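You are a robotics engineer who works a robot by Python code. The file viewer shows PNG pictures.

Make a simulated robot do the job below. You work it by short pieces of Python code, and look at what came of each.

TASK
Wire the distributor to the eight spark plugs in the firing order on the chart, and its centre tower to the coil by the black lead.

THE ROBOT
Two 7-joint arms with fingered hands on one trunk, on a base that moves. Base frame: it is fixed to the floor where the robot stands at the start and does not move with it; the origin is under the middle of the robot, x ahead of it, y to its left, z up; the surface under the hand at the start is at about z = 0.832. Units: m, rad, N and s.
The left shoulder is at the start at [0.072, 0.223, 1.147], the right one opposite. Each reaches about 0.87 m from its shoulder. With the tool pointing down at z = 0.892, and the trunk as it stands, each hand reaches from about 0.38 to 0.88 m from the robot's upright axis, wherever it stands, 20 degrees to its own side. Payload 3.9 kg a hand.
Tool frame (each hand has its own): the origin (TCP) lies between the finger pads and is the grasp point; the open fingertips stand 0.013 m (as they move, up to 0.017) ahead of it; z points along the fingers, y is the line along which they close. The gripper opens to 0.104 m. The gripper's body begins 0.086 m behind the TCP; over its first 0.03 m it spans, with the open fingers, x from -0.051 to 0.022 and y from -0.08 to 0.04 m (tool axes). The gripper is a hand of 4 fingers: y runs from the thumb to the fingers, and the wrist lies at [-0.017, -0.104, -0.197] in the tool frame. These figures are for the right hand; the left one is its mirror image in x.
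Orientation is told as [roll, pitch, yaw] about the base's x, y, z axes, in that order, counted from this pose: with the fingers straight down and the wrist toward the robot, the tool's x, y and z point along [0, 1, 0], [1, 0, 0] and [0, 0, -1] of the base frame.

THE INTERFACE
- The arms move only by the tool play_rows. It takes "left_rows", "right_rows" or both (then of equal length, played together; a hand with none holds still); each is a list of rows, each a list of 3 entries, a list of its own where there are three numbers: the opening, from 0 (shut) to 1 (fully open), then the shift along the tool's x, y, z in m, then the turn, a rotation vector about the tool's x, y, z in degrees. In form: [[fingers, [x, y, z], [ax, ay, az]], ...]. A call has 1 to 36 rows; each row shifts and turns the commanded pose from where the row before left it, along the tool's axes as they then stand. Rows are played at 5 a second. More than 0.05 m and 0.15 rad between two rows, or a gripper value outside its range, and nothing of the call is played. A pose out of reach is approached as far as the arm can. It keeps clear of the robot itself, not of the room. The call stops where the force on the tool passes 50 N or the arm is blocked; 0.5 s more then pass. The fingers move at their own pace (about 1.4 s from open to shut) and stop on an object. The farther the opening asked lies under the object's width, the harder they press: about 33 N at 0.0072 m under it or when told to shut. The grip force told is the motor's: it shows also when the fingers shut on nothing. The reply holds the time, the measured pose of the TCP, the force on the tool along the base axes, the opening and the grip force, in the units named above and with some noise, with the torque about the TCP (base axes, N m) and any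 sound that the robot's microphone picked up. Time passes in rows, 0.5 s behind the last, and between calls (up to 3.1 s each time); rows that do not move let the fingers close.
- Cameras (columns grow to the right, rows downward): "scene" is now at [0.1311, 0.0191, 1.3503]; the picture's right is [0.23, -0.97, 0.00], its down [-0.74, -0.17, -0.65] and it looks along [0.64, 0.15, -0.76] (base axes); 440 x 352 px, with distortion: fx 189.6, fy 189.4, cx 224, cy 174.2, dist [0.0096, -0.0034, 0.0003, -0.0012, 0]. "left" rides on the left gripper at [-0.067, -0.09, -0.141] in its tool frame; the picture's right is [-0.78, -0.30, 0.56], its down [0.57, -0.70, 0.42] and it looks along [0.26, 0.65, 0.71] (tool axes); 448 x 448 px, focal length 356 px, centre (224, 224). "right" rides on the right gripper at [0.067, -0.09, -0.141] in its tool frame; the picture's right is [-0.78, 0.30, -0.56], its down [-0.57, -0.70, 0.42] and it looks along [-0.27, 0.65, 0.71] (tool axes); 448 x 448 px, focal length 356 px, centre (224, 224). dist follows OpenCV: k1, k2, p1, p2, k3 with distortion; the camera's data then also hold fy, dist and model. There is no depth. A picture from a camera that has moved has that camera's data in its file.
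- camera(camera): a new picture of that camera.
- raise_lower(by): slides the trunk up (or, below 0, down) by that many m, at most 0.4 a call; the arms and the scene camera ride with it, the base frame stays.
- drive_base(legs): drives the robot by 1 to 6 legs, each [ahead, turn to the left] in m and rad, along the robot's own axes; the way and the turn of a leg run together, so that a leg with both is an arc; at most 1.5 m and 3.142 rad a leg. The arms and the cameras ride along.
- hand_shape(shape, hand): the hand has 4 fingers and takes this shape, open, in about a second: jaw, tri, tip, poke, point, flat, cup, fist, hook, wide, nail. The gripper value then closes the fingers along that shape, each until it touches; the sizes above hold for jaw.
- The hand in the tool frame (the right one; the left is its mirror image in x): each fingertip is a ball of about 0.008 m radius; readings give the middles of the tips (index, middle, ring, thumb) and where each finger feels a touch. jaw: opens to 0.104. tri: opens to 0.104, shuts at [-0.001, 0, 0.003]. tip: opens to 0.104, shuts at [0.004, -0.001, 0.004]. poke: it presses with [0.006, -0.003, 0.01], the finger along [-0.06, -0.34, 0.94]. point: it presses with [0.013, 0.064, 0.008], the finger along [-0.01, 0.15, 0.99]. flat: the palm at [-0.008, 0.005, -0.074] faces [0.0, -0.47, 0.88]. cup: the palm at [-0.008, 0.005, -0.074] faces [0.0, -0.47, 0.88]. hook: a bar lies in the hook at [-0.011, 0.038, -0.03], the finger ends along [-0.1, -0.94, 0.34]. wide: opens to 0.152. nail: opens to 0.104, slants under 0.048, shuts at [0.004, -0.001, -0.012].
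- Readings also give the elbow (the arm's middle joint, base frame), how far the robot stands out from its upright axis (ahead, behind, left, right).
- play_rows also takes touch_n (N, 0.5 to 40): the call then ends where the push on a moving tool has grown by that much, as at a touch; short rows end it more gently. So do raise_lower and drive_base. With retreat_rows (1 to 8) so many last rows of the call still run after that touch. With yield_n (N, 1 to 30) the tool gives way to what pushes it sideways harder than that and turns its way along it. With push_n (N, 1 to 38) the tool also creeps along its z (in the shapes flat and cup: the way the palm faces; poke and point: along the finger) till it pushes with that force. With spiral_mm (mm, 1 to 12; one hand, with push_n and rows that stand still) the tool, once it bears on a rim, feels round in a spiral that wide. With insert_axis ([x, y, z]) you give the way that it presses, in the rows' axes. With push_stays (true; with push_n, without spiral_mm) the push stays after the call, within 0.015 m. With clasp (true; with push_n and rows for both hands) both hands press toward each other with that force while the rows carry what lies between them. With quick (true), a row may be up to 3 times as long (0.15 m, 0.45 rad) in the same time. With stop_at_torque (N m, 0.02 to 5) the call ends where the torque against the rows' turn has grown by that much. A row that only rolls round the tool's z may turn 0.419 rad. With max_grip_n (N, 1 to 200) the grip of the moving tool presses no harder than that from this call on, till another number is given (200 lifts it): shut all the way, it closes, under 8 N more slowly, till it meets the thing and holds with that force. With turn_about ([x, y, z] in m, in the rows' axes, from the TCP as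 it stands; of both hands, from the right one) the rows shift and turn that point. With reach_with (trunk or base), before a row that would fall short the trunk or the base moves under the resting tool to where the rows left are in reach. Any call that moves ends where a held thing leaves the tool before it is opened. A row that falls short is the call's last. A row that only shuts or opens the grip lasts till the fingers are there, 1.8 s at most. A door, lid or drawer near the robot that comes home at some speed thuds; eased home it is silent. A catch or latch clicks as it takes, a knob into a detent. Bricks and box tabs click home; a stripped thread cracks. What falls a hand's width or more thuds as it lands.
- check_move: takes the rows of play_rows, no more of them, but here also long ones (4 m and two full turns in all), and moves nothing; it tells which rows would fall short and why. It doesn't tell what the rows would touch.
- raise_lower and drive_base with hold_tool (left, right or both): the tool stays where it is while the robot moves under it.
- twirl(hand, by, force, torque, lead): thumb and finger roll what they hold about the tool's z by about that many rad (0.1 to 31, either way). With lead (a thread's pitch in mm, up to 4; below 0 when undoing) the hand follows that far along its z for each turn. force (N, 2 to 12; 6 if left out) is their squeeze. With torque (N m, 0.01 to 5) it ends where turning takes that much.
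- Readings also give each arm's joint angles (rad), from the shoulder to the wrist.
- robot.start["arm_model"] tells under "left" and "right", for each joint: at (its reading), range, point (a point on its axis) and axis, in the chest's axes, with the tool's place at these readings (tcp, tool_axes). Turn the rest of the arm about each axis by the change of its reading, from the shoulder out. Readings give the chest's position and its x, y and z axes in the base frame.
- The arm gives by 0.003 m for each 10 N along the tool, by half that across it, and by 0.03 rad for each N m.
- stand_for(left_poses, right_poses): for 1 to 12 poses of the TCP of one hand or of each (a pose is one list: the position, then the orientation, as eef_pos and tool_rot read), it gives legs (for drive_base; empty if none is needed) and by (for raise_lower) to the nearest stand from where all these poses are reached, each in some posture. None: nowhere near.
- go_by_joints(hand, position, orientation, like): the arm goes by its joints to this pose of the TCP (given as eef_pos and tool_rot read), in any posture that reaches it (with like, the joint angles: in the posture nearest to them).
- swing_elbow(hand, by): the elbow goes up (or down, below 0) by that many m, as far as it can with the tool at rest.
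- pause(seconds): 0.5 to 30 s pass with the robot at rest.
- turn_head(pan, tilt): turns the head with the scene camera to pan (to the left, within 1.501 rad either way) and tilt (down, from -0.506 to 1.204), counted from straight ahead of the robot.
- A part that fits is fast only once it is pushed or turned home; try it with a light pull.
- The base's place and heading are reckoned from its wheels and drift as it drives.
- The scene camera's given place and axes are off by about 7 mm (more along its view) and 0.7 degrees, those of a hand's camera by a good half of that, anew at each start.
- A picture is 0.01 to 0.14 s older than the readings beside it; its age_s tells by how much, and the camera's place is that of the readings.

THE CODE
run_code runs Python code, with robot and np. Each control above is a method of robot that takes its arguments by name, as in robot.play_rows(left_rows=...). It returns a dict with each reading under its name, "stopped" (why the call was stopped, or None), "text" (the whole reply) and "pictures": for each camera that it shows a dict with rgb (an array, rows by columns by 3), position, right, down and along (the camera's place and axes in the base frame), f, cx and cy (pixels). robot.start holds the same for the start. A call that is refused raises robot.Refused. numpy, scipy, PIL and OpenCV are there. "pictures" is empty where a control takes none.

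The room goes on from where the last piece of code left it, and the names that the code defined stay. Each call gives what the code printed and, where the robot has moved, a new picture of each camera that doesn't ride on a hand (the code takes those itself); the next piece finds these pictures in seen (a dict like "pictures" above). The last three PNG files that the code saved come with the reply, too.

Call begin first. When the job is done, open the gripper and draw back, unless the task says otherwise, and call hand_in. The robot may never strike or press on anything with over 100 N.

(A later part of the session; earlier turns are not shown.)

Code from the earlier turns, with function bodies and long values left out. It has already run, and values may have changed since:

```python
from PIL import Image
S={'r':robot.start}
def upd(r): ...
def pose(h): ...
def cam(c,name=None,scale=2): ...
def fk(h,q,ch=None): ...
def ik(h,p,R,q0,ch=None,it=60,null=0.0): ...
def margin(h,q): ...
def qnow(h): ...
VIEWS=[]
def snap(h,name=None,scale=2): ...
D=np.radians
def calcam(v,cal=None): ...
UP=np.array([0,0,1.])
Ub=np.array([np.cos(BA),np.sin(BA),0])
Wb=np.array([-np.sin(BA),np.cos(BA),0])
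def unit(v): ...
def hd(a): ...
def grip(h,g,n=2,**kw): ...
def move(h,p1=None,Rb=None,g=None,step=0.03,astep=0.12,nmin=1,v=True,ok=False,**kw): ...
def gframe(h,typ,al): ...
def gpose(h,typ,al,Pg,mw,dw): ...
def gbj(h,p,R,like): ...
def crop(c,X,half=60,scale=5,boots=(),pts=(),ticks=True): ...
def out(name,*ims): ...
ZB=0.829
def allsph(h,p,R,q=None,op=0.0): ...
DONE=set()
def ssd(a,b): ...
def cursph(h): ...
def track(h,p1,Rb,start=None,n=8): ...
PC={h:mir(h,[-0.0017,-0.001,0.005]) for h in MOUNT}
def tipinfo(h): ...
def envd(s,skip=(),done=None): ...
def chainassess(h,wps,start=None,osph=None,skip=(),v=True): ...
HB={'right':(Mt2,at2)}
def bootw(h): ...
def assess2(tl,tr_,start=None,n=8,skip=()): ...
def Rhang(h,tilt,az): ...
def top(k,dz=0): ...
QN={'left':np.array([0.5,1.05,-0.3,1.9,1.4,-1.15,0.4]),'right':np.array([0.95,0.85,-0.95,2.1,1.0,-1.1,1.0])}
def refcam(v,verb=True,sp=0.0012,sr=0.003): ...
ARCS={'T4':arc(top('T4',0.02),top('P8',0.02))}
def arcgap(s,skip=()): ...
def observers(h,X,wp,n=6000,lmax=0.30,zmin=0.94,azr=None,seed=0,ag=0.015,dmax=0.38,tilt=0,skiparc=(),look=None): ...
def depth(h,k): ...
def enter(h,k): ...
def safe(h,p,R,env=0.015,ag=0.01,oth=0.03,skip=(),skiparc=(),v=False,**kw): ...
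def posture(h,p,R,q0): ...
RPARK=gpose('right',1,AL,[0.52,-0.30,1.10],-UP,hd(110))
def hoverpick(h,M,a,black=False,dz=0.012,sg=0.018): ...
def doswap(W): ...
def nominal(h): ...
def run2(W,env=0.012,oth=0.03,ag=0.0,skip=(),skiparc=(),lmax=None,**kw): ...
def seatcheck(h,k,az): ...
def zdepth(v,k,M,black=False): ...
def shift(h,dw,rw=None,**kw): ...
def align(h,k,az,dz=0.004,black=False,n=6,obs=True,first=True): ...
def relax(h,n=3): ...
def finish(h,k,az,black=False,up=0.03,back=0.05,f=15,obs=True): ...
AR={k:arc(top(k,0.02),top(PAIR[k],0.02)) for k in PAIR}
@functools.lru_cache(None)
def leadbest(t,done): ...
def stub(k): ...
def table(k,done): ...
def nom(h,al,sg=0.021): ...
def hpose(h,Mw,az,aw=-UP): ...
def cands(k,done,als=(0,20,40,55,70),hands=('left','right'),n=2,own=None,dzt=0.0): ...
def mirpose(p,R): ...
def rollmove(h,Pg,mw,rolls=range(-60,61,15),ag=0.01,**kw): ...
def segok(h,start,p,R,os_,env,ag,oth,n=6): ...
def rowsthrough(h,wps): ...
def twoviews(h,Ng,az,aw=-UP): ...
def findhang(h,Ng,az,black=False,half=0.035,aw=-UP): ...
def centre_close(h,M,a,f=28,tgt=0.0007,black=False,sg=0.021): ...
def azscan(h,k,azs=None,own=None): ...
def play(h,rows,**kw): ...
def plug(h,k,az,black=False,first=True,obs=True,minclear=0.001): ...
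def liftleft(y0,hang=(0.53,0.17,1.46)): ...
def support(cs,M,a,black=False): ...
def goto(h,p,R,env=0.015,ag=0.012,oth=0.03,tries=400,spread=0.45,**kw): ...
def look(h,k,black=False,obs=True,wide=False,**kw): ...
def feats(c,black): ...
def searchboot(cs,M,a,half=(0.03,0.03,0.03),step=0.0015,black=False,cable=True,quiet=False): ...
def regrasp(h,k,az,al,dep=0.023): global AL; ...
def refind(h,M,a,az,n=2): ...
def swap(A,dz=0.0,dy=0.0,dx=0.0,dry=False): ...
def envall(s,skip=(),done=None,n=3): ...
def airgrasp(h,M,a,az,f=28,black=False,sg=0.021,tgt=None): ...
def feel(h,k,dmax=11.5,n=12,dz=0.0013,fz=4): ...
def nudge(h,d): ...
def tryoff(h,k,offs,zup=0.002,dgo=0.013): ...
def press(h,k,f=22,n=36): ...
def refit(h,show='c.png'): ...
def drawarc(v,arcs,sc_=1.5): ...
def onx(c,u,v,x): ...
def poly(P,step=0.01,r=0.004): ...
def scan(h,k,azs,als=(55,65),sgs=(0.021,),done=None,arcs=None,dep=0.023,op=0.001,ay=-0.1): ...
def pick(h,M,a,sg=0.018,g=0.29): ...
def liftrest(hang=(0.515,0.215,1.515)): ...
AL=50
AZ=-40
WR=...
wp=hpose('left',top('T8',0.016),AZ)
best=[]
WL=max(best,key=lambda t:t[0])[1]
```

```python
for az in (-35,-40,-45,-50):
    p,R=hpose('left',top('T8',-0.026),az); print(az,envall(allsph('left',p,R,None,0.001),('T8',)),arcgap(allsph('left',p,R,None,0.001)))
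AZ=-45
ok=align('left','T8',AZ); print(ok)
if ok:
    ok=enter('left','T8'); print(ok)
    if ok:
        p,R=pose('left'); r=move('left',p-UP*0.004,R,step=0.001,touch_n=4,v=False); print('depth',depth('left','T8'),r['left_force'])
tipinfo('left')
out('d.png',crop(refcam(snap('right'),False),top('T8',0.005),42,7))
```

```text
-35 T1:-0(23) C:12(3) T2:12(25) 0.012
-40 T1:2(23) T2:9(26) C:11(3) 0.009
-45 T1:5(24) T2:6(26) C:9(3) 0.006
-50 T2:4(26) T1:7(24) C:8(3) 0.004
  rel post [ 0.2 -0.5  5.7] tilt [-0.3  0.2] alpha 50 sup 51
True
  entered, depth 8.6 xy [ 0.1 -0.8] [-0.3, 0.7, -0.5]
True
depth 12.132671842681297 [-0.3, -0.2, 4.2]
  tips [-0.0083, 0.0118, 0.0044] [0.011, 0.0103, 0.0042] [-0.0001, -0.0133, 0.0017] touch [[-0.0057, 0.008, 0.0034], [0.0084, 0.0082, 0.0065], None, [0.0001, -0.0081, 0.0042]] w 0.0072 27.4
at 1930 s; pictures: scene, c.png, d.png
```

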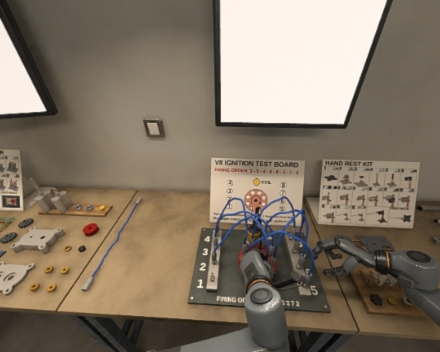

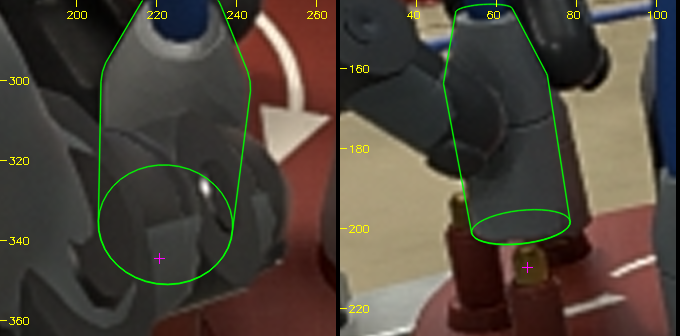

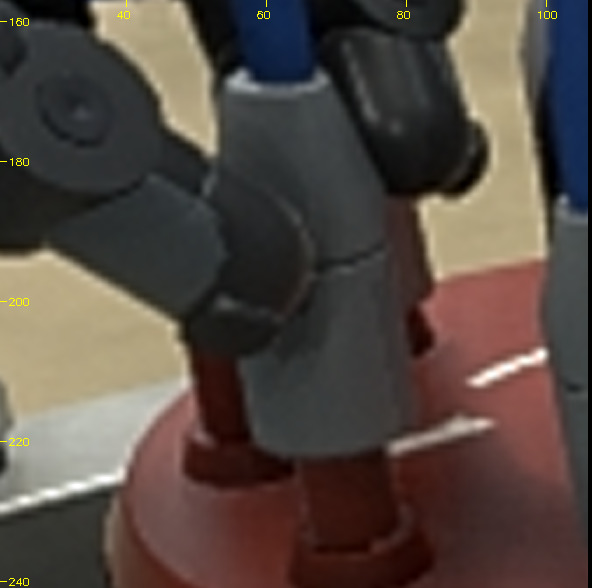

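```python
sn=press('left','T8',f=19,n=30); print(sn); tipinfo('left')
r=upd(robot.pause(seconds=0.5))
if r['left_force'][2]>10: nudge('left',[0,0,0.005])
v=snap('right'); out('d.png',zdepth(v,'T8',top('T8',-0.023)),crop(refcam(v,False),top('T8',-0.005),42,7))
```

```text
! ['heard: snap', 'touch@25']
  pressed, depth 22.9 [-2.5, 2.0, 3.8] 0.0063
True
  tips [-0.0083, 0.0118, 0.0044] [0.011, 0.0103, 0.0042] [-0.0001, -0.0133, 0.0017] touch [[-0.0046, 0.0089, 0.0038], [0.0083, 0.0085, 0.0057], None, [0.0003, -0.0081, 0.0031]] w 0.0063 30.3
  seen depth 23.3
at 1936 s; pictures: scene, d.png
```

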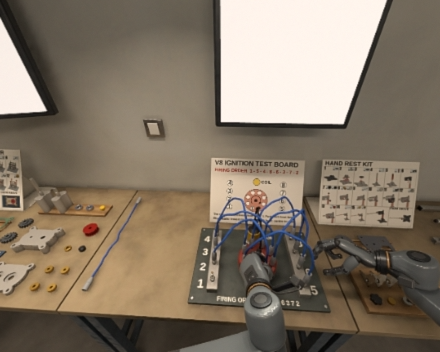

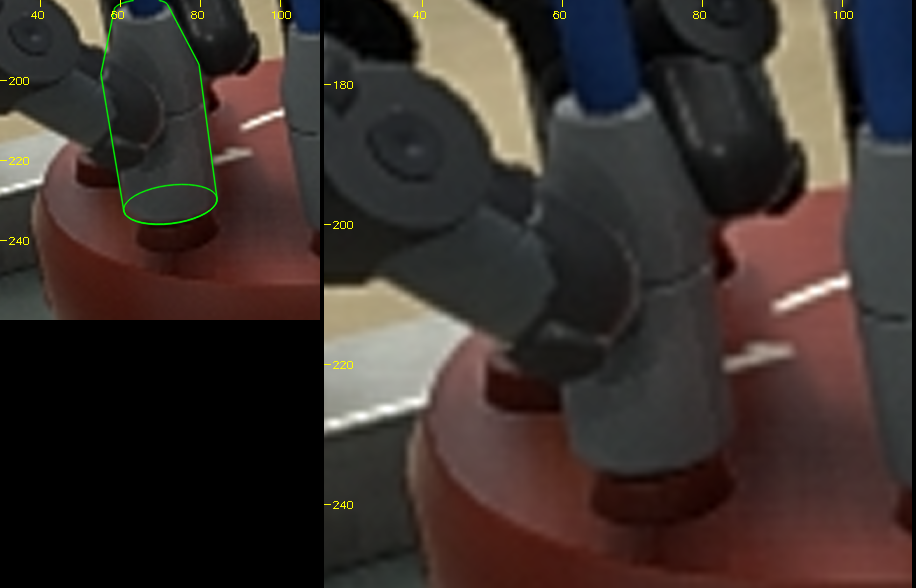

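```python
def release2(h,k,az,up=0.016,back=0.05,g=0.2):
    for i in range(4):
        r=upd(robot.pause(seconds=0.5)); F=np.array(r[h+'_force'])
        if F[2]<3.5: break
        p,R=pose(h); play(h,[[0,(R.T@(UP*min(0.006,(F[2]-1.5)/1500))).tolist(),[0,0,0]]])
    grip(h,g,3,max_grip_n=200); tipinfo(h); HB.pop(h,None); DONE.add(k)
    p,R=pose(h); move(h,p+UP*up-hd(az)*0.003,R,step=0.004,v=False,touch_n=5); tipinfo(h)
    p,R=pose(h); move(h,p+UP*0.012-hd(az)*back,R,step=0.006,touch_n=5)
relax('left'); press('left','T8',f=15,n=18); relax('left',2)
release2('left','T8',AZ); upd(robot.pause(seconds=0.6)); ARCS['T8']=AR['T8']
v=snap('right'); v2=snap('left'); out('d.png',zdepth(v,'T8',top('T8',-0.023)),drawarc(v2,[AR['T8']],1.2),drawarc(v,[AR['T8']],1.2))
```

```text
relaxed [ 0.3 -0.1  3.6]
  ! ['touch@11']
  pressed, depth 22.9 [-0.2, 2.0, 3.3] 0.0062
  relaxed [0.3 0.2 3.4]
  tips [-0.0083, 0.0183, 0.004] [0.0106, 0.019, 0.0042] [0.0002, -0.0188, 0.0029] touch None w 0.0207 0.0
  tips [-0.0083, 0.0183, 0.004] [0.011, 0.0186, 0.0042] [0.0002, -0.0188, 0.0029] touch None w 0.0206 0.1
L p [0.4527, -0.0127, 0.9735] rot [-0.726, -0.105, 0.788] F [0.3, -0.2, 0.9] w 0.0206 0.0 q [0.1, 0.36, -1.12, 2.06, -0.73, -1.47, 2.17] 
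  seen depth 22.0
at 1950 s; pictures: scene, d.png
```

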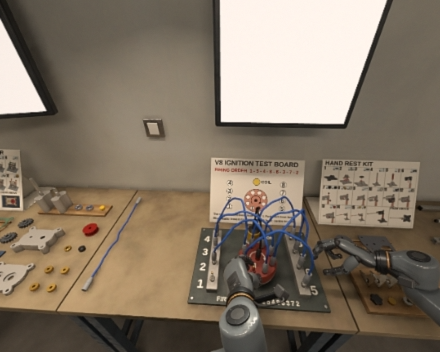

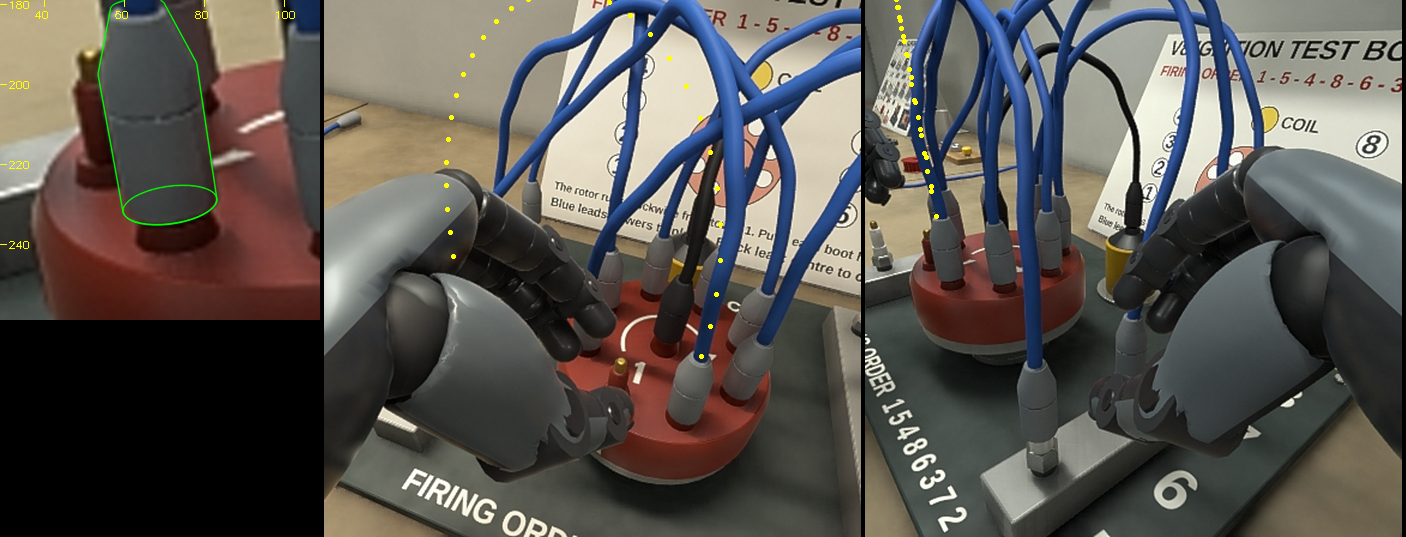

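```python
p,R=pose('right'); safe('right',p+[0,-0.06,0.05],R,env=0.008,ag=0.004,step=0.015)
WLb=[gpose('left',1,AL,[0.44,0.03,0.99],-UP,hd(-70)),gpose('left',1,AL,[0.445,0.13,0.99],-UP,hd(-100)),gpose('left',1,AL,[0.48,0.24,1.02],-UP,hd(-105)),gpose('left',1,AL,[0.52,0.32,1.08],-UP,hd(-100))]
for w in WLb: safe('left',*w,env=0.01,ag=0.006,step=0.02)
print(qnow('left').round(1),qnow('right').round(1),RPARK[0])
pt=np.array([0.55,-0.42,1.16]); safe('right',pt,pose('right')[1],step=0.02); print(qnow('right').round(1))
sc=cam('scene'); Image.fromarray(sc['rgb'][150:330,130:370]).resize((1200,900),Image.LANCZOS).save('e.png')
q,e=ik('right',pt,RPARK[1],[0.3,1.7,-0.3,2.1,2.0,-0.7,0.2],null=0.1); print(q.round(1),e)
q0_=qnow('right'); o_=[]
for t in np.linspace(0,1,14):
    qq=q0_+(q-q0_)*t;p_,R_,_,_=fk('right',qq);s=allsph('right',p_,R_,qq,0.01);o_.append((envd(s)[0],ssd(s,cursph('left')),arcgap(s)))
print(np.round(o_,3).T)
```

```text
[ 0.6  1.8 -0.8  1.9  2.6 -0.6 -0.1] [ 0.3  1.1 -0.6  1.2 -0.6  1.2  2. ] [ 0.521  -0.2999  1.1053]
[ 0.7  1.3 -0.6  0.8 -0.5  1.6  2.1]
[ 0.3  1.5 -0.1  1.6  2.  -1.2 -0.1] 1.0014430931444441e-05
[[0.245 0.243 0.252 0.261 0.25  0.25  0.255 0.263 0.247 0.229 0.208 0.202 0.214 0.247]
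 [0.49  0.49  0.491 0.492 0.492 0.493 0.493 0.494 0.494 0.495 0.495 0.495 0.495 0.495]
 [0.259 0.286 0.329 0.377 0.421 0.424 0.426 0.428 0.431 0.428 0.412 0.374 0.318 0.258]]
at 1960 s; pictures: scene, e.png
```

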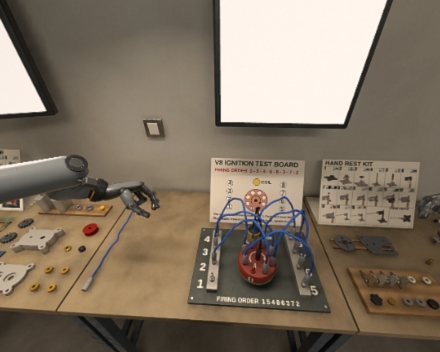

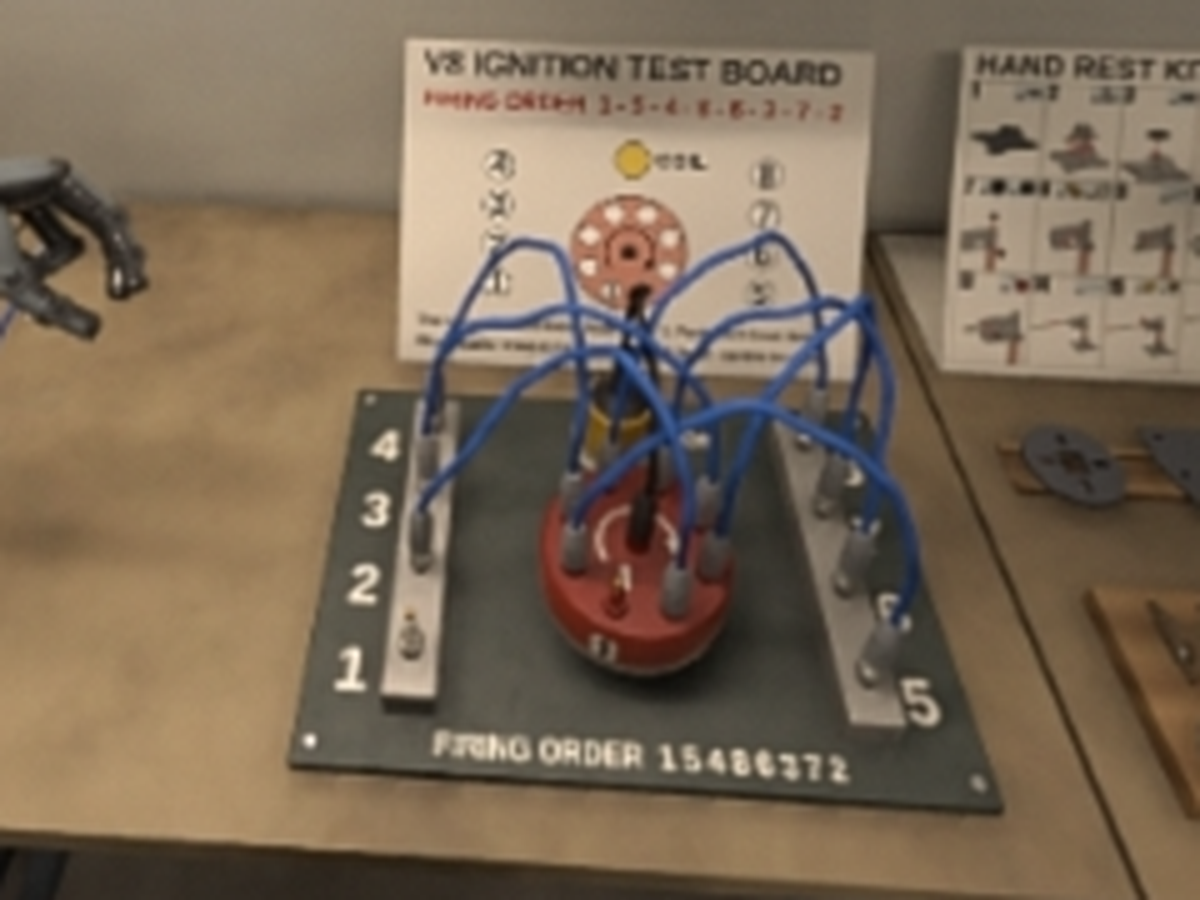

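```python
gbj('right',pt,RPARK[1],q); goto('right',*RPARK); print(qnow('right').round(1))
M,a=hoverpick('left',np.array([0.357,0.533,ZB]),hd(188)); print(M,a); out('d.png',VIEWS[-1]['rgb'])
```

```text
R p [0.5486, -0.4205, 1.1593] rot [0.387, 0.001, 0.35] F [-0.4, 0.2, -0.5] w 0.0304 0.0 q [0.3, 1.52, -0.08, 1.63, 2.01, -1.19, -0.11] 
[ 0.1  1.6 -0.1  2.   1.8 -0.9  0.2]
L p [0.374, 0.5334, 0.9954] rot [0.003, -0.004, -1.431] F [-0.6, 0.4, -0.1] w 0.0206 0.1 q [-0.31, 1.38, 0.28, 1.55, 2.06, -1.57, -1.6] 
  search [ 0.    -0.001  0.   ] 1.92
fit M [0.3577 0.532  0.8289] a [-0.9894 -0.1453 -0.0004] n [41] rms 0.60 sd [0.0002 0.0002 0.0003 0.0101 0.005 ]
[0.3577 0.532  0.8289] [-0.9894 -0.1453 -0.0004]
at 1974 s; pictures: scene, c.png, d.png
```

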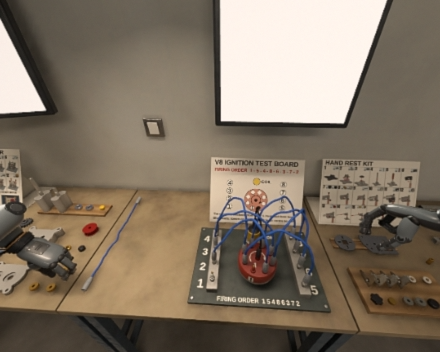

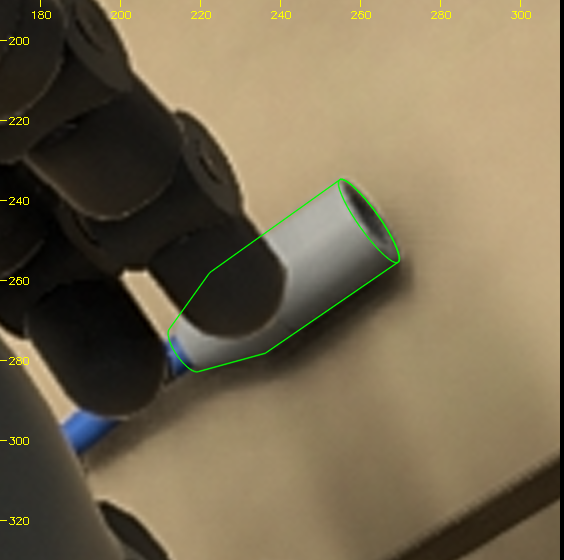

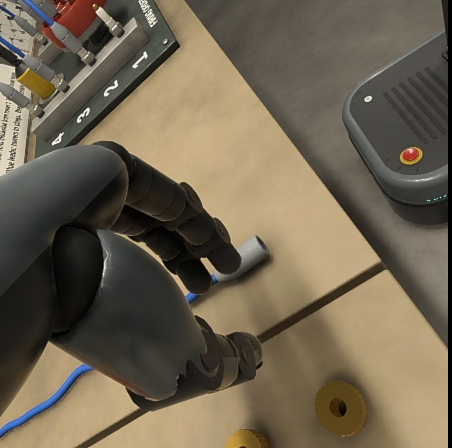

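```python
pick('left',M-Wb*0.001+a*0.0005,a,g=0.28)
Image.open('c.png').save('e.png')
t=S['r']['left_touch']; assert t and t[0] and t[1] and t[3] and np.mean([t[0][2],t[1][2],t[3][2]])<0.005
pl,Rl=pose('left'); safe('left',pl+UP*0.12+Ub*0.04-Wb*0.06,Rl,step=0.012)
Ng=liftrest(); print(Ng)
M,a,cs=findhang('right',Ng,85); print(M,a,support(cs,M,a)); print(qnow('right').round(1),arcgap(cursph('right'))); tipinfo('left')
```

```text
settle left 0 [ 0.0002 -0.0001 -0.0005]
  ! ['touch@14']
  touch at [-0.0002  0.0001 -0.0007]
  tips [-0.0082, 0.0132, 0.0035] [0.0106, 0.0126, 0.0029] [-0.0004, -0.0158, 0.0029] touch [[-0.0092, 0.0092, 0.0061], [0.011, 0.0074, 0.0035], None, [-0.0003, -0.011, 0.0047]] w 0.0128 14.2
  tips [-0.0083, 0.012, 0.0039] [0.011, 0.014, 0.0041] [0.0003, -0.0151, 0.0035] touch [[-0.0082, 0.0077, 0.003], [0.0116, 0.0074, 0.0033], None, [0.0, -0.0095, 0.0048]] w 0.01 20.3
  roll 60 [ 0.6  1.   0.   0.8  2.5 -1.9 -0.6]
  roll 15 [ 0.4  1.2  0.1  1.3  2.5 -1.3  0.5]
  roll 0 [ 0.6  1.4  0.1  1.7  2.4 -1.   1. ]
  roll 0 [ 0.5  1.5  0.3  1.9  2.4 -0.9  1.1]
  tips [-0.0083, 0.012, 0.0039] [0.0107, 0.0116, 0.0036] [-0.0004, -0.0145, 0.0027] touch [[-0.0078, 0.0079, 0.0033], [0.0112, 0.0075, 0.0039], None, [-0.0005, -0.0097, 0.0034]] w 0.0098 20.1
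[0.5149 0.2158 1.0958]
  search [-0.005 -0.011 -0.001] 2.85
fit M [0.5106 0.2045 1.0747] a [-0.0017 -0.0072 -1.    ] n [49, 50] rms 0.53 sd [0.0001 0.0001 0.0002 0.004  0.0044]
[0.5106 0.2045 1.0747] [-0.0017 -0.0072 -1.    ] 84.17607460146696
[ 0.7  0.4 -1.   2.1  0.3 -1.3  1.8] 0.04
  tips [-0.0083, 0.012, 0.0039] [0.0103, 0.0122, 0.005] [0.0004, -0.0149, 0.0033] touch [[-0.0081, 0.0068, 0.003], [0.0102, 0.0073, 0.0047], None, [0.0, -0.0101, 0.0045]] w 0.0099 20.0
at 2014 s; pictures: scene, e.png, c.png
```

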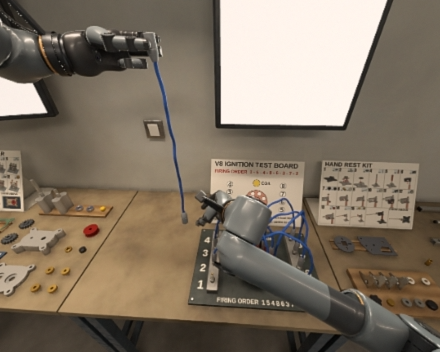

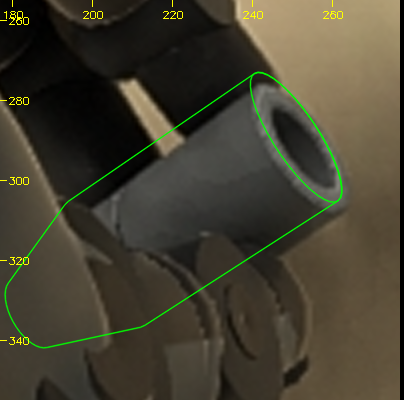

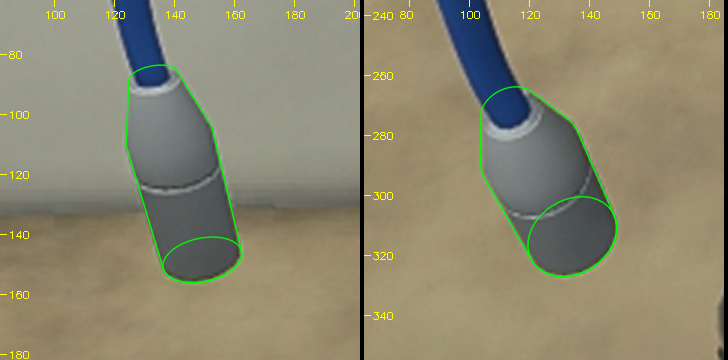

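```python
airgrasp('right',M,a,85,sg=0.0195,tgt=0.0005); tipinfo('left')
```

```text
err d 0.2 m 0.5 y -0.2
  tips [0.0085, 0.0116, 0.0038] [-0.0102, 0.0089, 0.0032] [-0.0012, -0.0142, 0.0025] touch [[0.0056, 0.0082, 0.0034], [-0.007, 0.0056, 0.0096], None, [0.0, -0.0093, 0.0031]] w 0.0074 19.3
  inhand M [-0.0136 -0.0004  0.0208] a [-0.6279 -0.0729  0.7749] alpha 51.0 s 0.0196 off [0.0004 0.0021 0.0005]
  tips [-0.0079, 0.0121, 0.0042] [0.011, 0.0123, 0.0034] [0.0005, -0.0143, 0.0028] touch [[-0.0077, 0.008, 0.0027], [0.0113, 0.0071, 0.004], None, [-0.0006, -0.0101, 0.004]] w 0.0096 20.1
at 2021 s; pictures: scene, c.png
```

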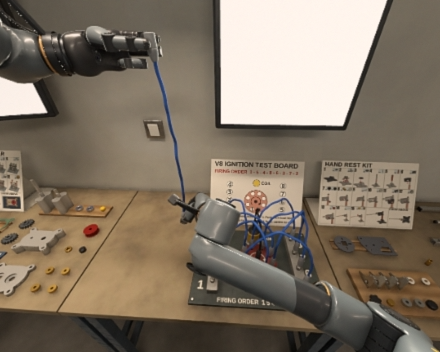

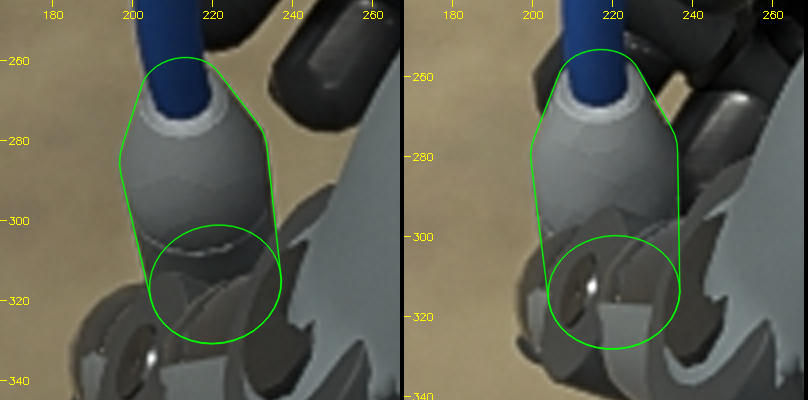

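```python
grip('right',0.0,2,max_grip_n=28); tipinfo('right')
swap('left',dz=0.04,dy=0.04)
move('left',[0.52,0.40,1.16],pose('left')[1],v=False)
posture('left',*gpose('left',1,AL,[0.53,0.42,1.14],-UP,hd(-100)),[0.16,1.28,0.2,1.78,1.76,-1.35,0.02])
Ng=pose('right')[0]+[-0.075,0.035,-0.395]
M,a,cs=findhang('left',Ng,-90); sc=support(cs,M,a); print(M,a,sc); tipinfo('right')
if sc<70: M,a=refind('left',M,a,-90,n=1); print(M,a)
```

```text
tips [0.0085, 0.0116, 0.0038] [-0.0102, 0.0089, 0.0032] [-0.0012, -0.0142, 0.0025] touch [[0.006, 0.008, 0.0028], [-0.0081, 0.0062, 0.0102], None, [0.0, -0.0092, 0.0024]] w 0.0078 19.9
  tips [0.0073, 0.0126, 0.0048] [-0.0109, 0.0089, 0.0038] [-0.0009, -0.0147, 0.0016] touch [[0.0075, 0.0085, 0.0028], [-0.0078, 0.0061, 0.011], None, [-0.0001, -0.0086, 0.0033]] w 0.0045 27.9
[-0.1  1.2  0.4  2.1  2.3 -1.4 -2.1] [ 1.9  0.5 -1.4  1.7  0.2 -1.2  0. ]
L p [0.5313, 0.4217, 1.1451] rot [-0.699, -0.005, -0.176] F [-0.3, -0.1, 0.6] w 0.0723 0.1 q [0.12, 1.18, 0.3, 1.63, 1.87, -1.36, 0.11] 
  search [ 0.001 -0.001 -0.003] 2.54
fit M [0.5207 0.2056 1.0603] a [-0.1041  0.0294 -0.9941] n [49, 49] rms 0.59 sd [0.0001 0.0001 0.0002 0.0049 0.005 ]
[0.5207 0.2056 1.0603] [-0.1041  0.0294 -0.9941] 79.25076663593956
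  tips [0.0073, 0.0126, 0.0048] [-0.0112, 0.0091, 0.0052] [-0.0025, -0.0133, 0.0019] touch [[0.0076, 0.0085, 0.003], [-0.0078, 0.0059, 0.0113], None, [-0.0001, -0.0087, 0.0033]] w 0.0041 27.8
at 2053 s; pictures: scene, e.png, c.png
```

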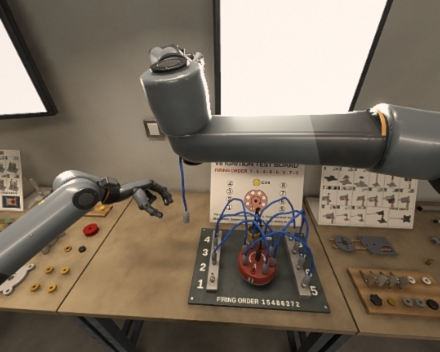

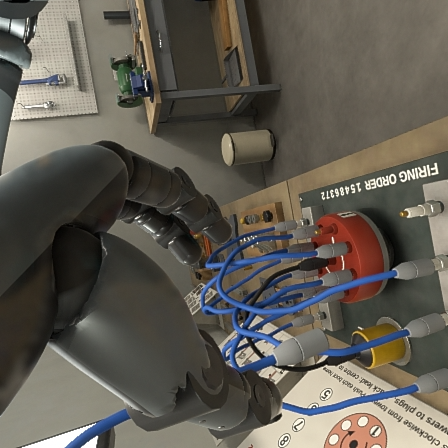

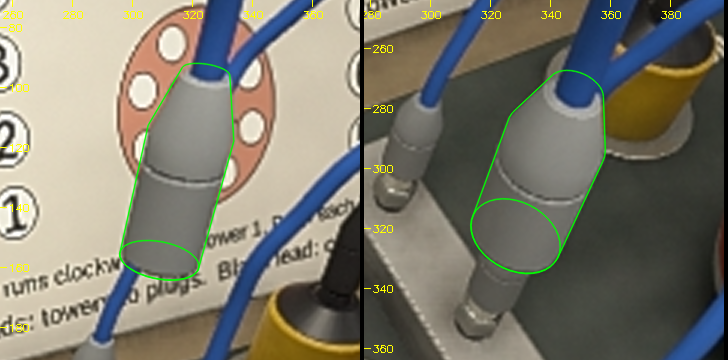

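```python
AL=47; airgrasp('left',M,a,-90,sg=0.0215); AL=50; tipinfo('right'); HBL0=tuple(np.copy(x) for x in HB['left'])
m,d=gframe('right',1,62); m=unit(m+[0,-0.12,0]); HB['right']=(PC['right']+m*0.02,m)
azscan('right','P1',range(30,101,10))
AZ=60
wp=hpose('right',top('P1',0.016),AZ)
O=observers('left',top('P1',0.006),wp,12000,tilt=25,lmax=0.26,azr=(90,170),dmax=0.36,ag=0.012,look=(-110,-50))
o=min(O,key=lambda o:abs(o[5]+78))
W=[(hpose('left',[0.53,0.245,1.10],-95),(np.array([0.57,0.06,1.34]),Rhang('right',40,120))),
   (hpose('left',[0.53,0.28,1.08],-105),hpose('right',[0.50,0.08,1.16],85)),
   (hpose('left',[0.53,0.28,1.0],-115),hpose('right',[0.445,0.11,1.04],65)),
   ((o[1],o[2]),wp)]
s=None
for w in W:
    o_,s=assess2(*w,s,skip=('P1',)); print(o_,[arcgap(allsph(h,*s[h])) for h in s])
```

```text
err d 0.2 m 0.3 y 0.2
  tips [-0.0079, 0.012, 0.0022] [0.0115, 0.0109, 0.0033] [-0.0002, -0.0135, 0.003] touch [[-0.0049, 0.0083, 0.0031], [0.0092, 0.0057, 0.0048], None, [0.001, -0.0085, 0.0027]] w 0.0084 24.6
  inhand M [ 0.0151 -0.0008  0.0238] a [ 0.5988 -0.0389  0.8   ] alpha 53.2 s 0.0230 off [-0.0004  0.0011  0.0003]
  tips [0.0076, 0.0135, 0.0052] [-0.0112, 0.0091, 0.0052] [-0.0007, -0.0131, 0.0019] touch [[0.0068, 0.009, 0.0029], [-0.0079, 0.0058, 0.0112], None, [-0.0016, -0.0092, 0.0032]] w 0.0042 27.9
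right P1 30: e30 a36 m0.2 | 40: e28 a33 m0.3 | 50: e26 a31 m0.4 | 60: e24 a28 m0.5 | 70: e21 a25 m0.7 | 80: e19 a20 m0.7 | 90: e17 a16 m0.6 | 100: e14 a13 m0.6
  0 az -159 tilt 11 [0.555 0.204 0.944] look -110 down 38 dist 0.30 [356. 257.]
  1 az -162 tilt 23 [0.547 0.216 0.94 ] look -105 down 29 dist 0.31 [337. 258.]
  2 az -137 tilt 24 [0.505 0.248 0.948] look -82 down 29 dist 0.32 [349. 266.]
  3 az -118 tilt 19 [0.5   0.243 0.945] look -72 down 34 dist 0.29 [392. 281.]
  4 az -100 tilt 20 [0.473 0.231 0.951] look -53 down 38 dist 0.28 [391. 310.]
{'l': (0.0, 0.3, (0.147, 'P3'), [0.0, 1.2, 0.1, 2.2, 1.5, -1.0, 0.7]), 'r': (0.0, 0.3, (0.254, 'monitor'), [2.0, 0.6, -1.3, 1.7, 1.1, -1.7, 0.7]), 'oth': 0.137, 'len': 0.354} [0.144, 0.216]
{'l': (0.0, 0.35, (0.196, 'P3'), [0.1, 1.1, 0.1, 2.0, 1.7, -1.1, 0.3]), 'r': (0.0, 0.18, (0.191, 'T2'), [1.5, 0.9, -1.4, 2.3, 0.7, -1.3, 2.1]), 'oth': 0.156, 'len': 0.257} [0.168, 0.081]
{'l': (0.0, 0.54, (0.148, 'P3'), [0.1, 1.0, -0.0, 1.8, 1.7, -1.2, -0.0]), 'r': (0.0, 0.18, (0.106, 'T2'), [1.0, 0.4, -1.4, 2.2, 0.1, -1.8, 2.3]), 'oth': 0.163, 'len': 0.213} [0.145, 0.031]
{'l': (0.0, 0.57, (0.112, 'P2'), [0.1, 0.7, 0.1, 1.6, 2.0, -1.4, -0.8]), 'r': (0.0, 0.19, (0.029, 'P2'), [0.3, 0.1, -1.2, 1.8, -0.5, -1.5, 1.9]), 'oth': 0.119, 'len': 0.188} [0.115, 0.029]
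at 2059 s; pictures: scene, c.png
```

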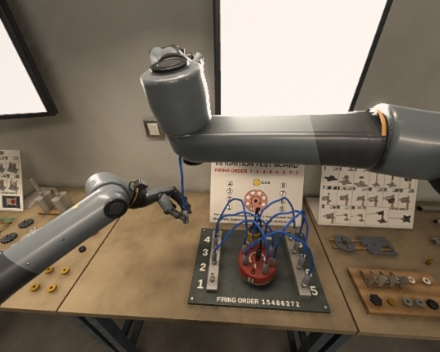

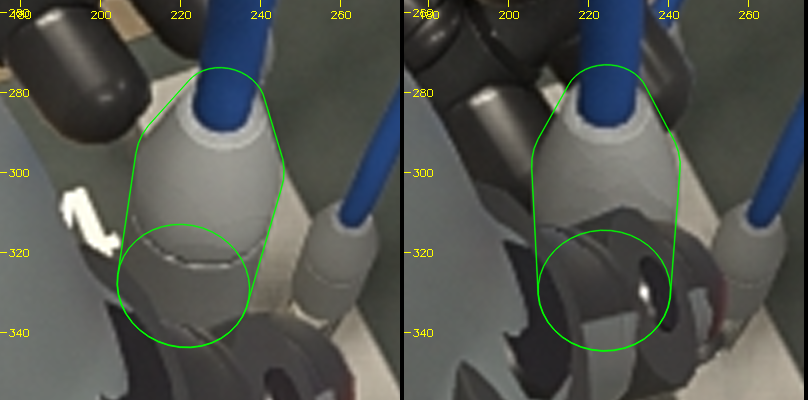

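```python
run2(W,step=0.015,lmax=0.39,env=0.008,ag=0.003,skip=('P1',))
upd(robot.pause(seconds=0.6)); tipinfo('right'); tipinfo('left'); print(qnow('right').round(1))
M,a=look('right','P1',wide=True)
out('e.png',VIEWS[-2]['rgb'],VIEWS[-1]['rgb'])
```

```text
tips [0.0082, 0.0135, 0.0053] [-0.0112, 0.0091, 0.0052] [-0.0018, -0.0129, 0.0018] touch [[0.0071, 0.0092, 0.0031], [-0.0066, 0.0064, 0.011], None, [-0.0011, -0.0085, 0.0034]] w 0.0038 28.2
  tips [-0.0073, 0.0118, 0.0044] [0.0108, 0.0105, 0.0043] [-0.0005, -0.0133, 0.0026] touch [[-0.0048, 0.008, 0.0027], [0.0101, 0.0071, 0.0051], None, [0.0005, -0.009, 0.0029]] w 0.0079 27.1
[ 0.8  0.4 -1.6  1.9 -0.1 -1.7  2.4]
  rel post [-2.3  0.2 17.1] tilt [-6.3 -2.3] alpha 57 sup 63
at 2073 s; pictures: scene, c.png, e.png
```

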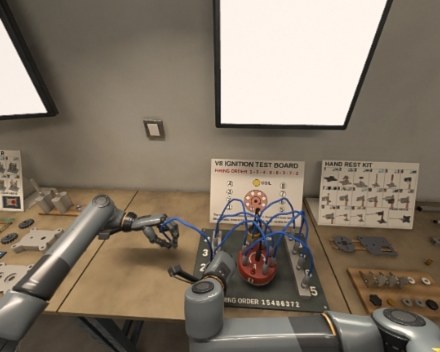

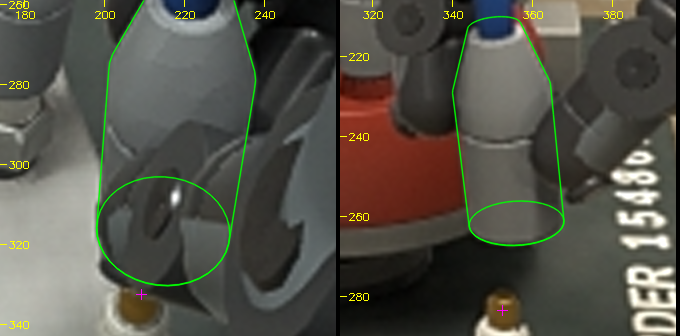

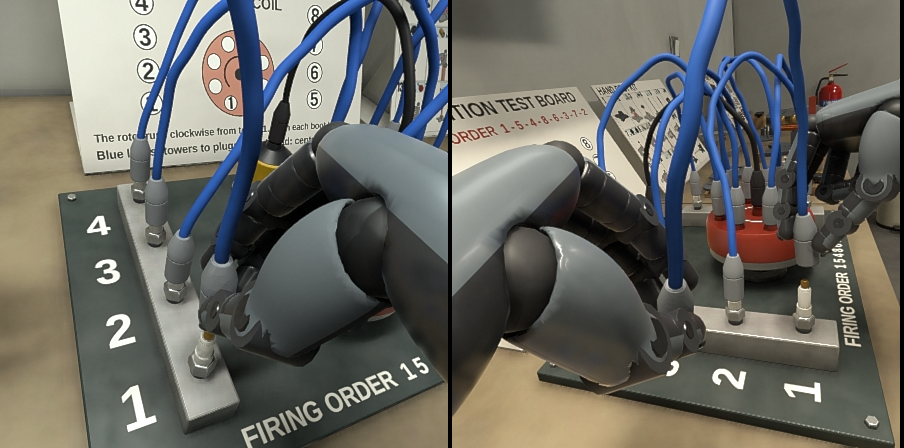

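```python
seatcheck('right','P1',AZ)
ok=align('right','P1',AZ); print(ok)
if ok:
    ok=enter('right','P1'); print(ok)
    if ok:
        p,R=pose('right'); r=move('right',p-UP*0.003,R,step=0.001,touch_n=4,v=False); print('depth',depth('right','P1'),r['right_force'])
        if depth('right','P1')>9:
            sn=press('right','P1',f=21,n=34); print(sn)
            r=upd(robot.pause(seconds=0.5))
            if r['right_force'][2]>10: nudge('right',[0,0,0.005])
tipinfo('right')
v=snap('left'); out('d.png',zdepth(v,'P1',top('P1',-0.023)),crop(refcam(v,False),top('P1',-0.005),42,7))
```

```text
seat clearance (0.028523419337041462, 'P2') arc 0.034 oth 0.134
  rel post [ 1.1 -0.5  5.7] tilt [ 1.9 -1.3] alpha 56 sup 55
True
  entered, depth 10.0 xy [-0.1  0.1] [-0.4, -1.0, 0.0]
True
depth 11.71465997333765 [-1.4, -0.1, 1.8]
  ! ['heard: snap', 'touch@27']
  pressed, depth 25.4 [-1.4, -0.6, 3.3] 0.004
True
  tips [0.0082, 0.0135, 0.0053] [-0.0107, 0.0084, 0.005] [-0.0023, -0.0115, 0.002] touch [[0.007, 0.0087, 0.0033], [-0.0075, 0.0054, 0.0108], None, [-0.0016, -0.0074, 0.0025]] w 0.004 29.8
  seen depth 21.2
at 2085 s; pictures: scene, c.png, d.png
```

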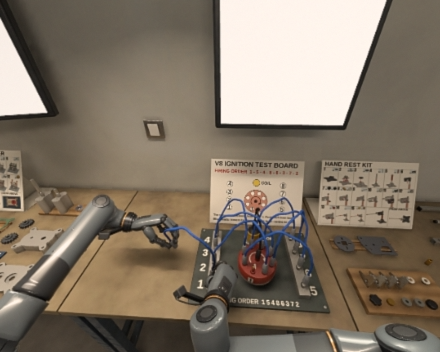

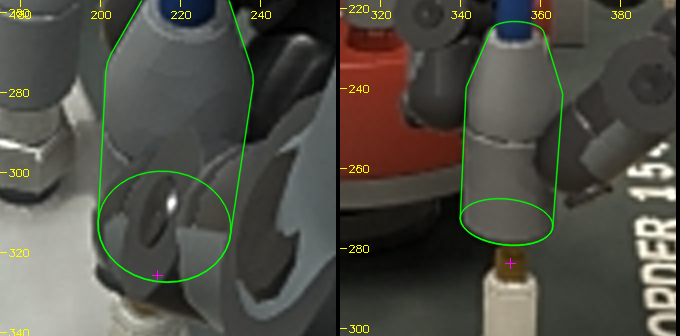

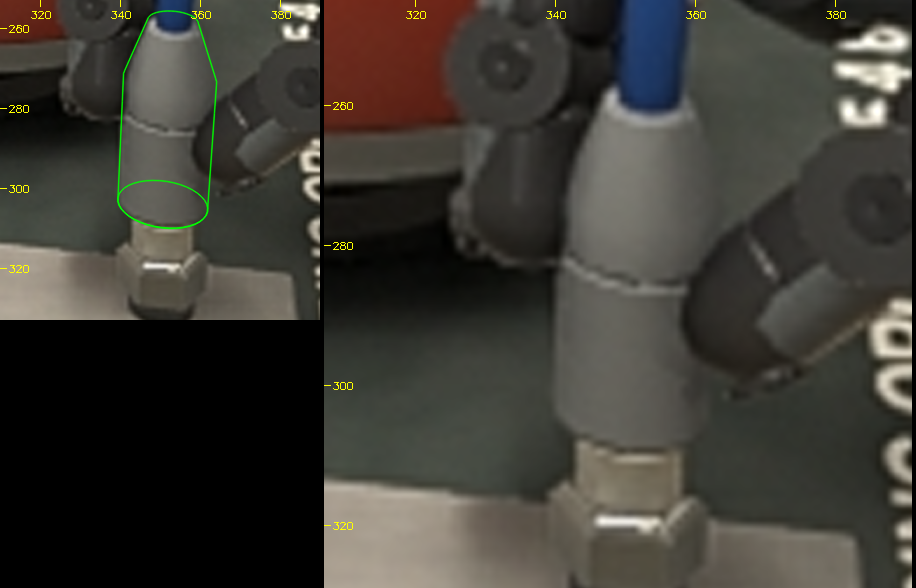

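```python
finish('right','P1',AZ,up=0.03,back=0)
p,R=pose('right'); safe('right',p+[-0.03,-0.035,0.02],R,env=0.006,ag=0.004,step=0.012,skip=('P1',)); print(qnow('right').round(1))
tipinfo('left'); HB['left']=HBL0
v=snap('left'); M,a=bootw('left'); out('c.png',crop(calcam(v),M-a*0.02,50,4,[(M,a)]))
for az in (0,-5,-10,-15,-20,-25,-30):
    p,R=hpose('left',top('T1',-0.024),az); q,e=ik('left',p,R,QN['left'],it=60,null=0.1)
    print(az,envall(allsph('left',p,R,None,0.001),('T1',)),'%.2f%s'%(margin('left',q),'X' if e>0.002 else ''),q.round(1),arcgap(allsph('left',p,R,q,0.001)))
AZ=-17
wp=hpose('left',top('T1',0.010),AZ)
O=observers('right',top('T1',0.004),wp,40000,tilt=28,azr=(0,170),dmax=0.40,ag=0.012,look=(-60,92),seed=3)
```

```text
relaxed [1.2 0.  3.4]
  ! ['touch@10']
  pressed, depth 25.4 [-1.9, 0.2, 2.0] 0.004
  relaxed [-0.3 -0.5  2.4]
  tips [0.0097, 0.0216, 0.0039] [-0.0112, 0.0223, 0.0044] [0.0002, -0.0233, 0.0028] touch None w 0.0274 0.1
  seen depth 20.6
[ 0.7  0.5 -1.6  2.1 -0.3 -1.7  2.5]
  tips [-0.0086, 0.0108, 0.0031] [0.011, 0.01, 0.0031] [0.0004, -0.0153, 0.0028] touch [[-0.0052, 0.0071, 0.0019], [0.0091, 0.0062, 0.0059], None, [0.0016, -0.0093, 0.0023]] w 0.0089 23.6
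0 T8:0(12) T2:5(1) cap:18(20) 0.09 [ 0.1 -0.3 -0.8  1.4 -1.1 -1.8  2.5] 0.007
-5 T8:2(11) T2:4(1) cap:18(20) 0.14 [ 0.1 -0.3 -0.9  1.5 -1.  -1.8  2.4] 0.009
-10 T2:3(1) T8:3(11) cap:18(20) 0.19 [ 0.  -0.2 -0.9  1.5 -1.  -1.7  2.4] 0.008
-15 T2:3(1) T8:4(10) cap:18(20) 0.24 [ 0.  -0.2 -0.9  1.6 -1.  -1.7  2.3] 0.006
-20 T2:2(2) T8:5(10) cap:18(20) 0.29 [ 0.  -0.1 -0.9  1.7 -1.  -1.6  2.2] 0.004
-25 T2:1(2) T8:6(10) cap:18(20) 0.34 [-0.  -0.1 -0.9  1.7 -0.9 -1.6  2.2] 0.003
-30 T2:1(3) T8:8(10) cap:18(20) 0.39 [-0.  -0.  -0.9  1.8 -0.9 -1.5  2.1] 0.001
  0 az 77 tilt 24 [ 0.334 -0.082  0.942] look 14 down 18 dist 0.33 [161. 192.]
  1 az 83 tilt 25 [ 0.408 -0.116  0.946] look 28 down 22 dist 0.28 [108. 223.]
  2 az 103 tilt 21 [ 0.428 -0.098  0.941] look 40 down 24 dist 0.27 [165. 216.]
  3 az 90 tilt 18 [ 0.43  -0.167  0.945] look 46 down 24 dist 0.30 [ 52. 207.]
  4 az 114 tilt 28 [ 0.441 -0.209  0.955] look 60 down 18 dist 0.35 [ 97. 209.]
  5 az 119 tilt 14 [ 0.503 -0.201  1.038] look 76 down 38 dist 0.37 [ 73. 277.]
at 2097 s; pictures: scene, d.png, c.png
```

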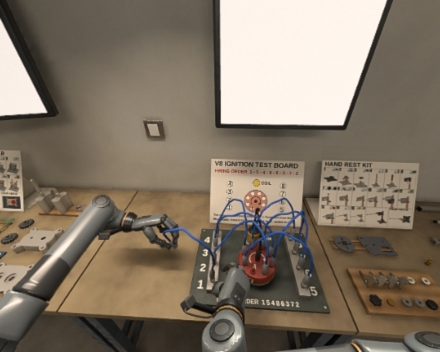

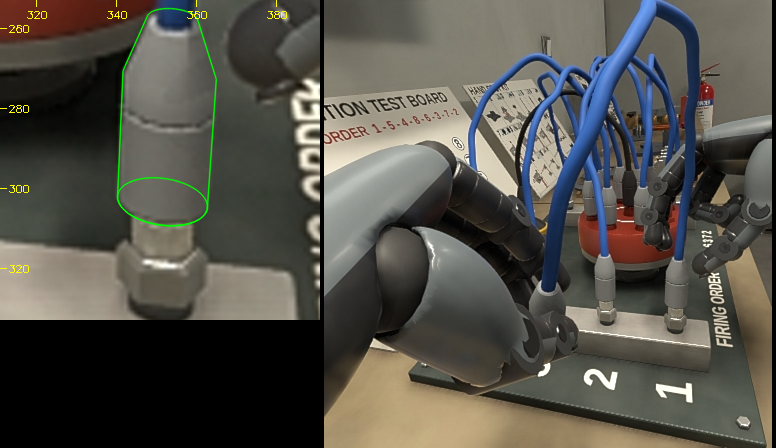

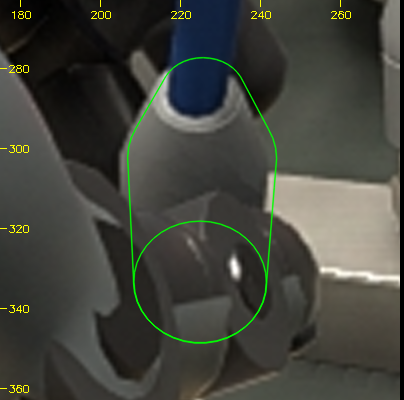

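```python
o=O[4]
WR=[gpose('right',1,AL,[0.42,-0.02,0.97],-UP,hd(55)),gpose('right',1,AL,[0.43,-0.12,0.96],-UP,hd(68)),(o[1]+[-0.005,0,0.005],o[2]),(o[1],o[2])]
for i,w in enumerate(WR):
    safe('right',*w,env=0.01,ag=0.006,step=0.02,g=0.3); print(i,qnow('right').round(1))
ARCS['tmp']=poly([top('P1',0.02),top('P1',0.2)],r=0.006)
best=[]
for x2,az1,az2,az3,z,tl in [(x2,az1,az2,az3,z,tl) for x2 in (0.385,0.395) for az1 in (-120,) for az2 in (-100,-120) for az3 in (-70,-90) for z in (0.94,) for tl in (0,15)]:
    T=lambda az: unit(-UP*np.cos(D(tl))+hd(az+90)*np.sin(D(tl)))
    WL=[hpose('left',[0.42,0.20,z],az1,T(az1)),hpose('left',[x2,0.11,z],az2,T(az2)),hpose('left',[0.41,0.03,0.955],az3,T(az3)),hpose('left',[0.43,-0.005,0.96],-45),hpose('left',top('T1',0.02)+hd(163)*0.03,AZ),wp]
    s=None; mg=9; ga=1; ev=1; er=0; ot=1; os_=cursph('right')
    for w in WL[:-1]:
        tr_=track('left',*w,s,5); s=(w[0],w[1],tr_[-1][2])
        for a_,b_,q_,e_ in tr_:
            sp_=allsph('left',a_,b_,q_,0.001); mg=min(mg,margin('left',q_)); ga=min(ga,arcgap(sp_)); ev=min(ev,envd(sp_)[0]); er=max(er,e_); ot=min(ot,ssd(sp_,os_))
    print(x2,az1,az2,az3,z,tl,'mg %.2f arc %.3f env %.3f err %.4f oth %.3f'%(mg,ga,ev,er,ot)); best.append((min(mg,0.2)+min(ga,0.012)*10+min(ev,0.012)*10-er*50,WL))
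WL=max(best,key=lambda t:t[0])[1]
```

```text
0 [ 0.6  0.9 -1.5  2.4 -0.3 -1.5  2.6]
1 [ 0.5  1.4 -1.5  2.4 -0.4 -0.8  2.7]
2 [-0.3  0.8 -0.1  1.7 -1.   0.9  2.1]
3 [-0.3  0.8 -0.1  1.7 -1.   0.9  2.1]
0.385 -120 -100 -70 0.94 0 mg 0.04 arc 0.010 env 0.029 err 0.0017 oth 0.150
0.385 -120 -100 -70 0.94 15 mg 0.04 arc 0.025 env 0.029 err 0.0000 oth 0.150
0.385 -120 -100 -90 0.94 0 mg 0.04 arc 0.007 env 0.029 err 0.0017 oth 0.150
0.385 -120 -100 -90 0.94 15 mg 0.04 arc 0.021 env 0.029 err 0.0000 oth 0.150
0.385 -120 -120 -70 0.94 0 mg 0.05 arc 0.006 env 0.026 err 0.0000 oth 0.150
0.385 -120 -120 -70 0.94 15 mg 0.04 arc 0.019 env 0.029 err 0.0001 oth 0.150
0.385 -120 -120 -90 0.94 0 mg 0.07 arc 0.004 env 0.023 err 0.0000 oth 0.150
0.385 -120 -120 -90 0.94 15 mg 0.05 arc 0.017 env 0.029 err 0.0001 oth 0.150
0.395 -120 -100 -70 0.94 0 mg 0.04 arc 0.004 env 0.023 err 0.0000 oth 0.150
0.395 -120 -100 -70 0.94 15 mg 0.04 arc 0.019 env 0.029 err 0.0000 oth 0.150
0.395 -120 -100 -90 0.94 0 mg 0.05 arc 0.002 env 0.023 err 0.0000 oth 0.150
0.395 -120 -100 -90 0.94 15 mg 0.04 arc 0.015 env 0.029 err 0.0000 oth 0.150
0.395 -120 -120 -70 0.94 0 mg 0.06 arc -0.002 env 0.020 err 0.0000 oth 0.150
0.395 -120 -120 -70 0.94 15 mg 0.05 arc 0.011 env 0.029 err 0.0001 oth 0.150
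0.395 -120 -120 -90 0.94 0 mg 0.08 arc -0.002 env 0.020 err 0.0000 oth 0.150
0.395 -120 -120 -90 0.94 15 mg 0.06 arc 0.009 env 0.029 err 0.0001 oth 0.150
at 2103 s; pictures: scene
```

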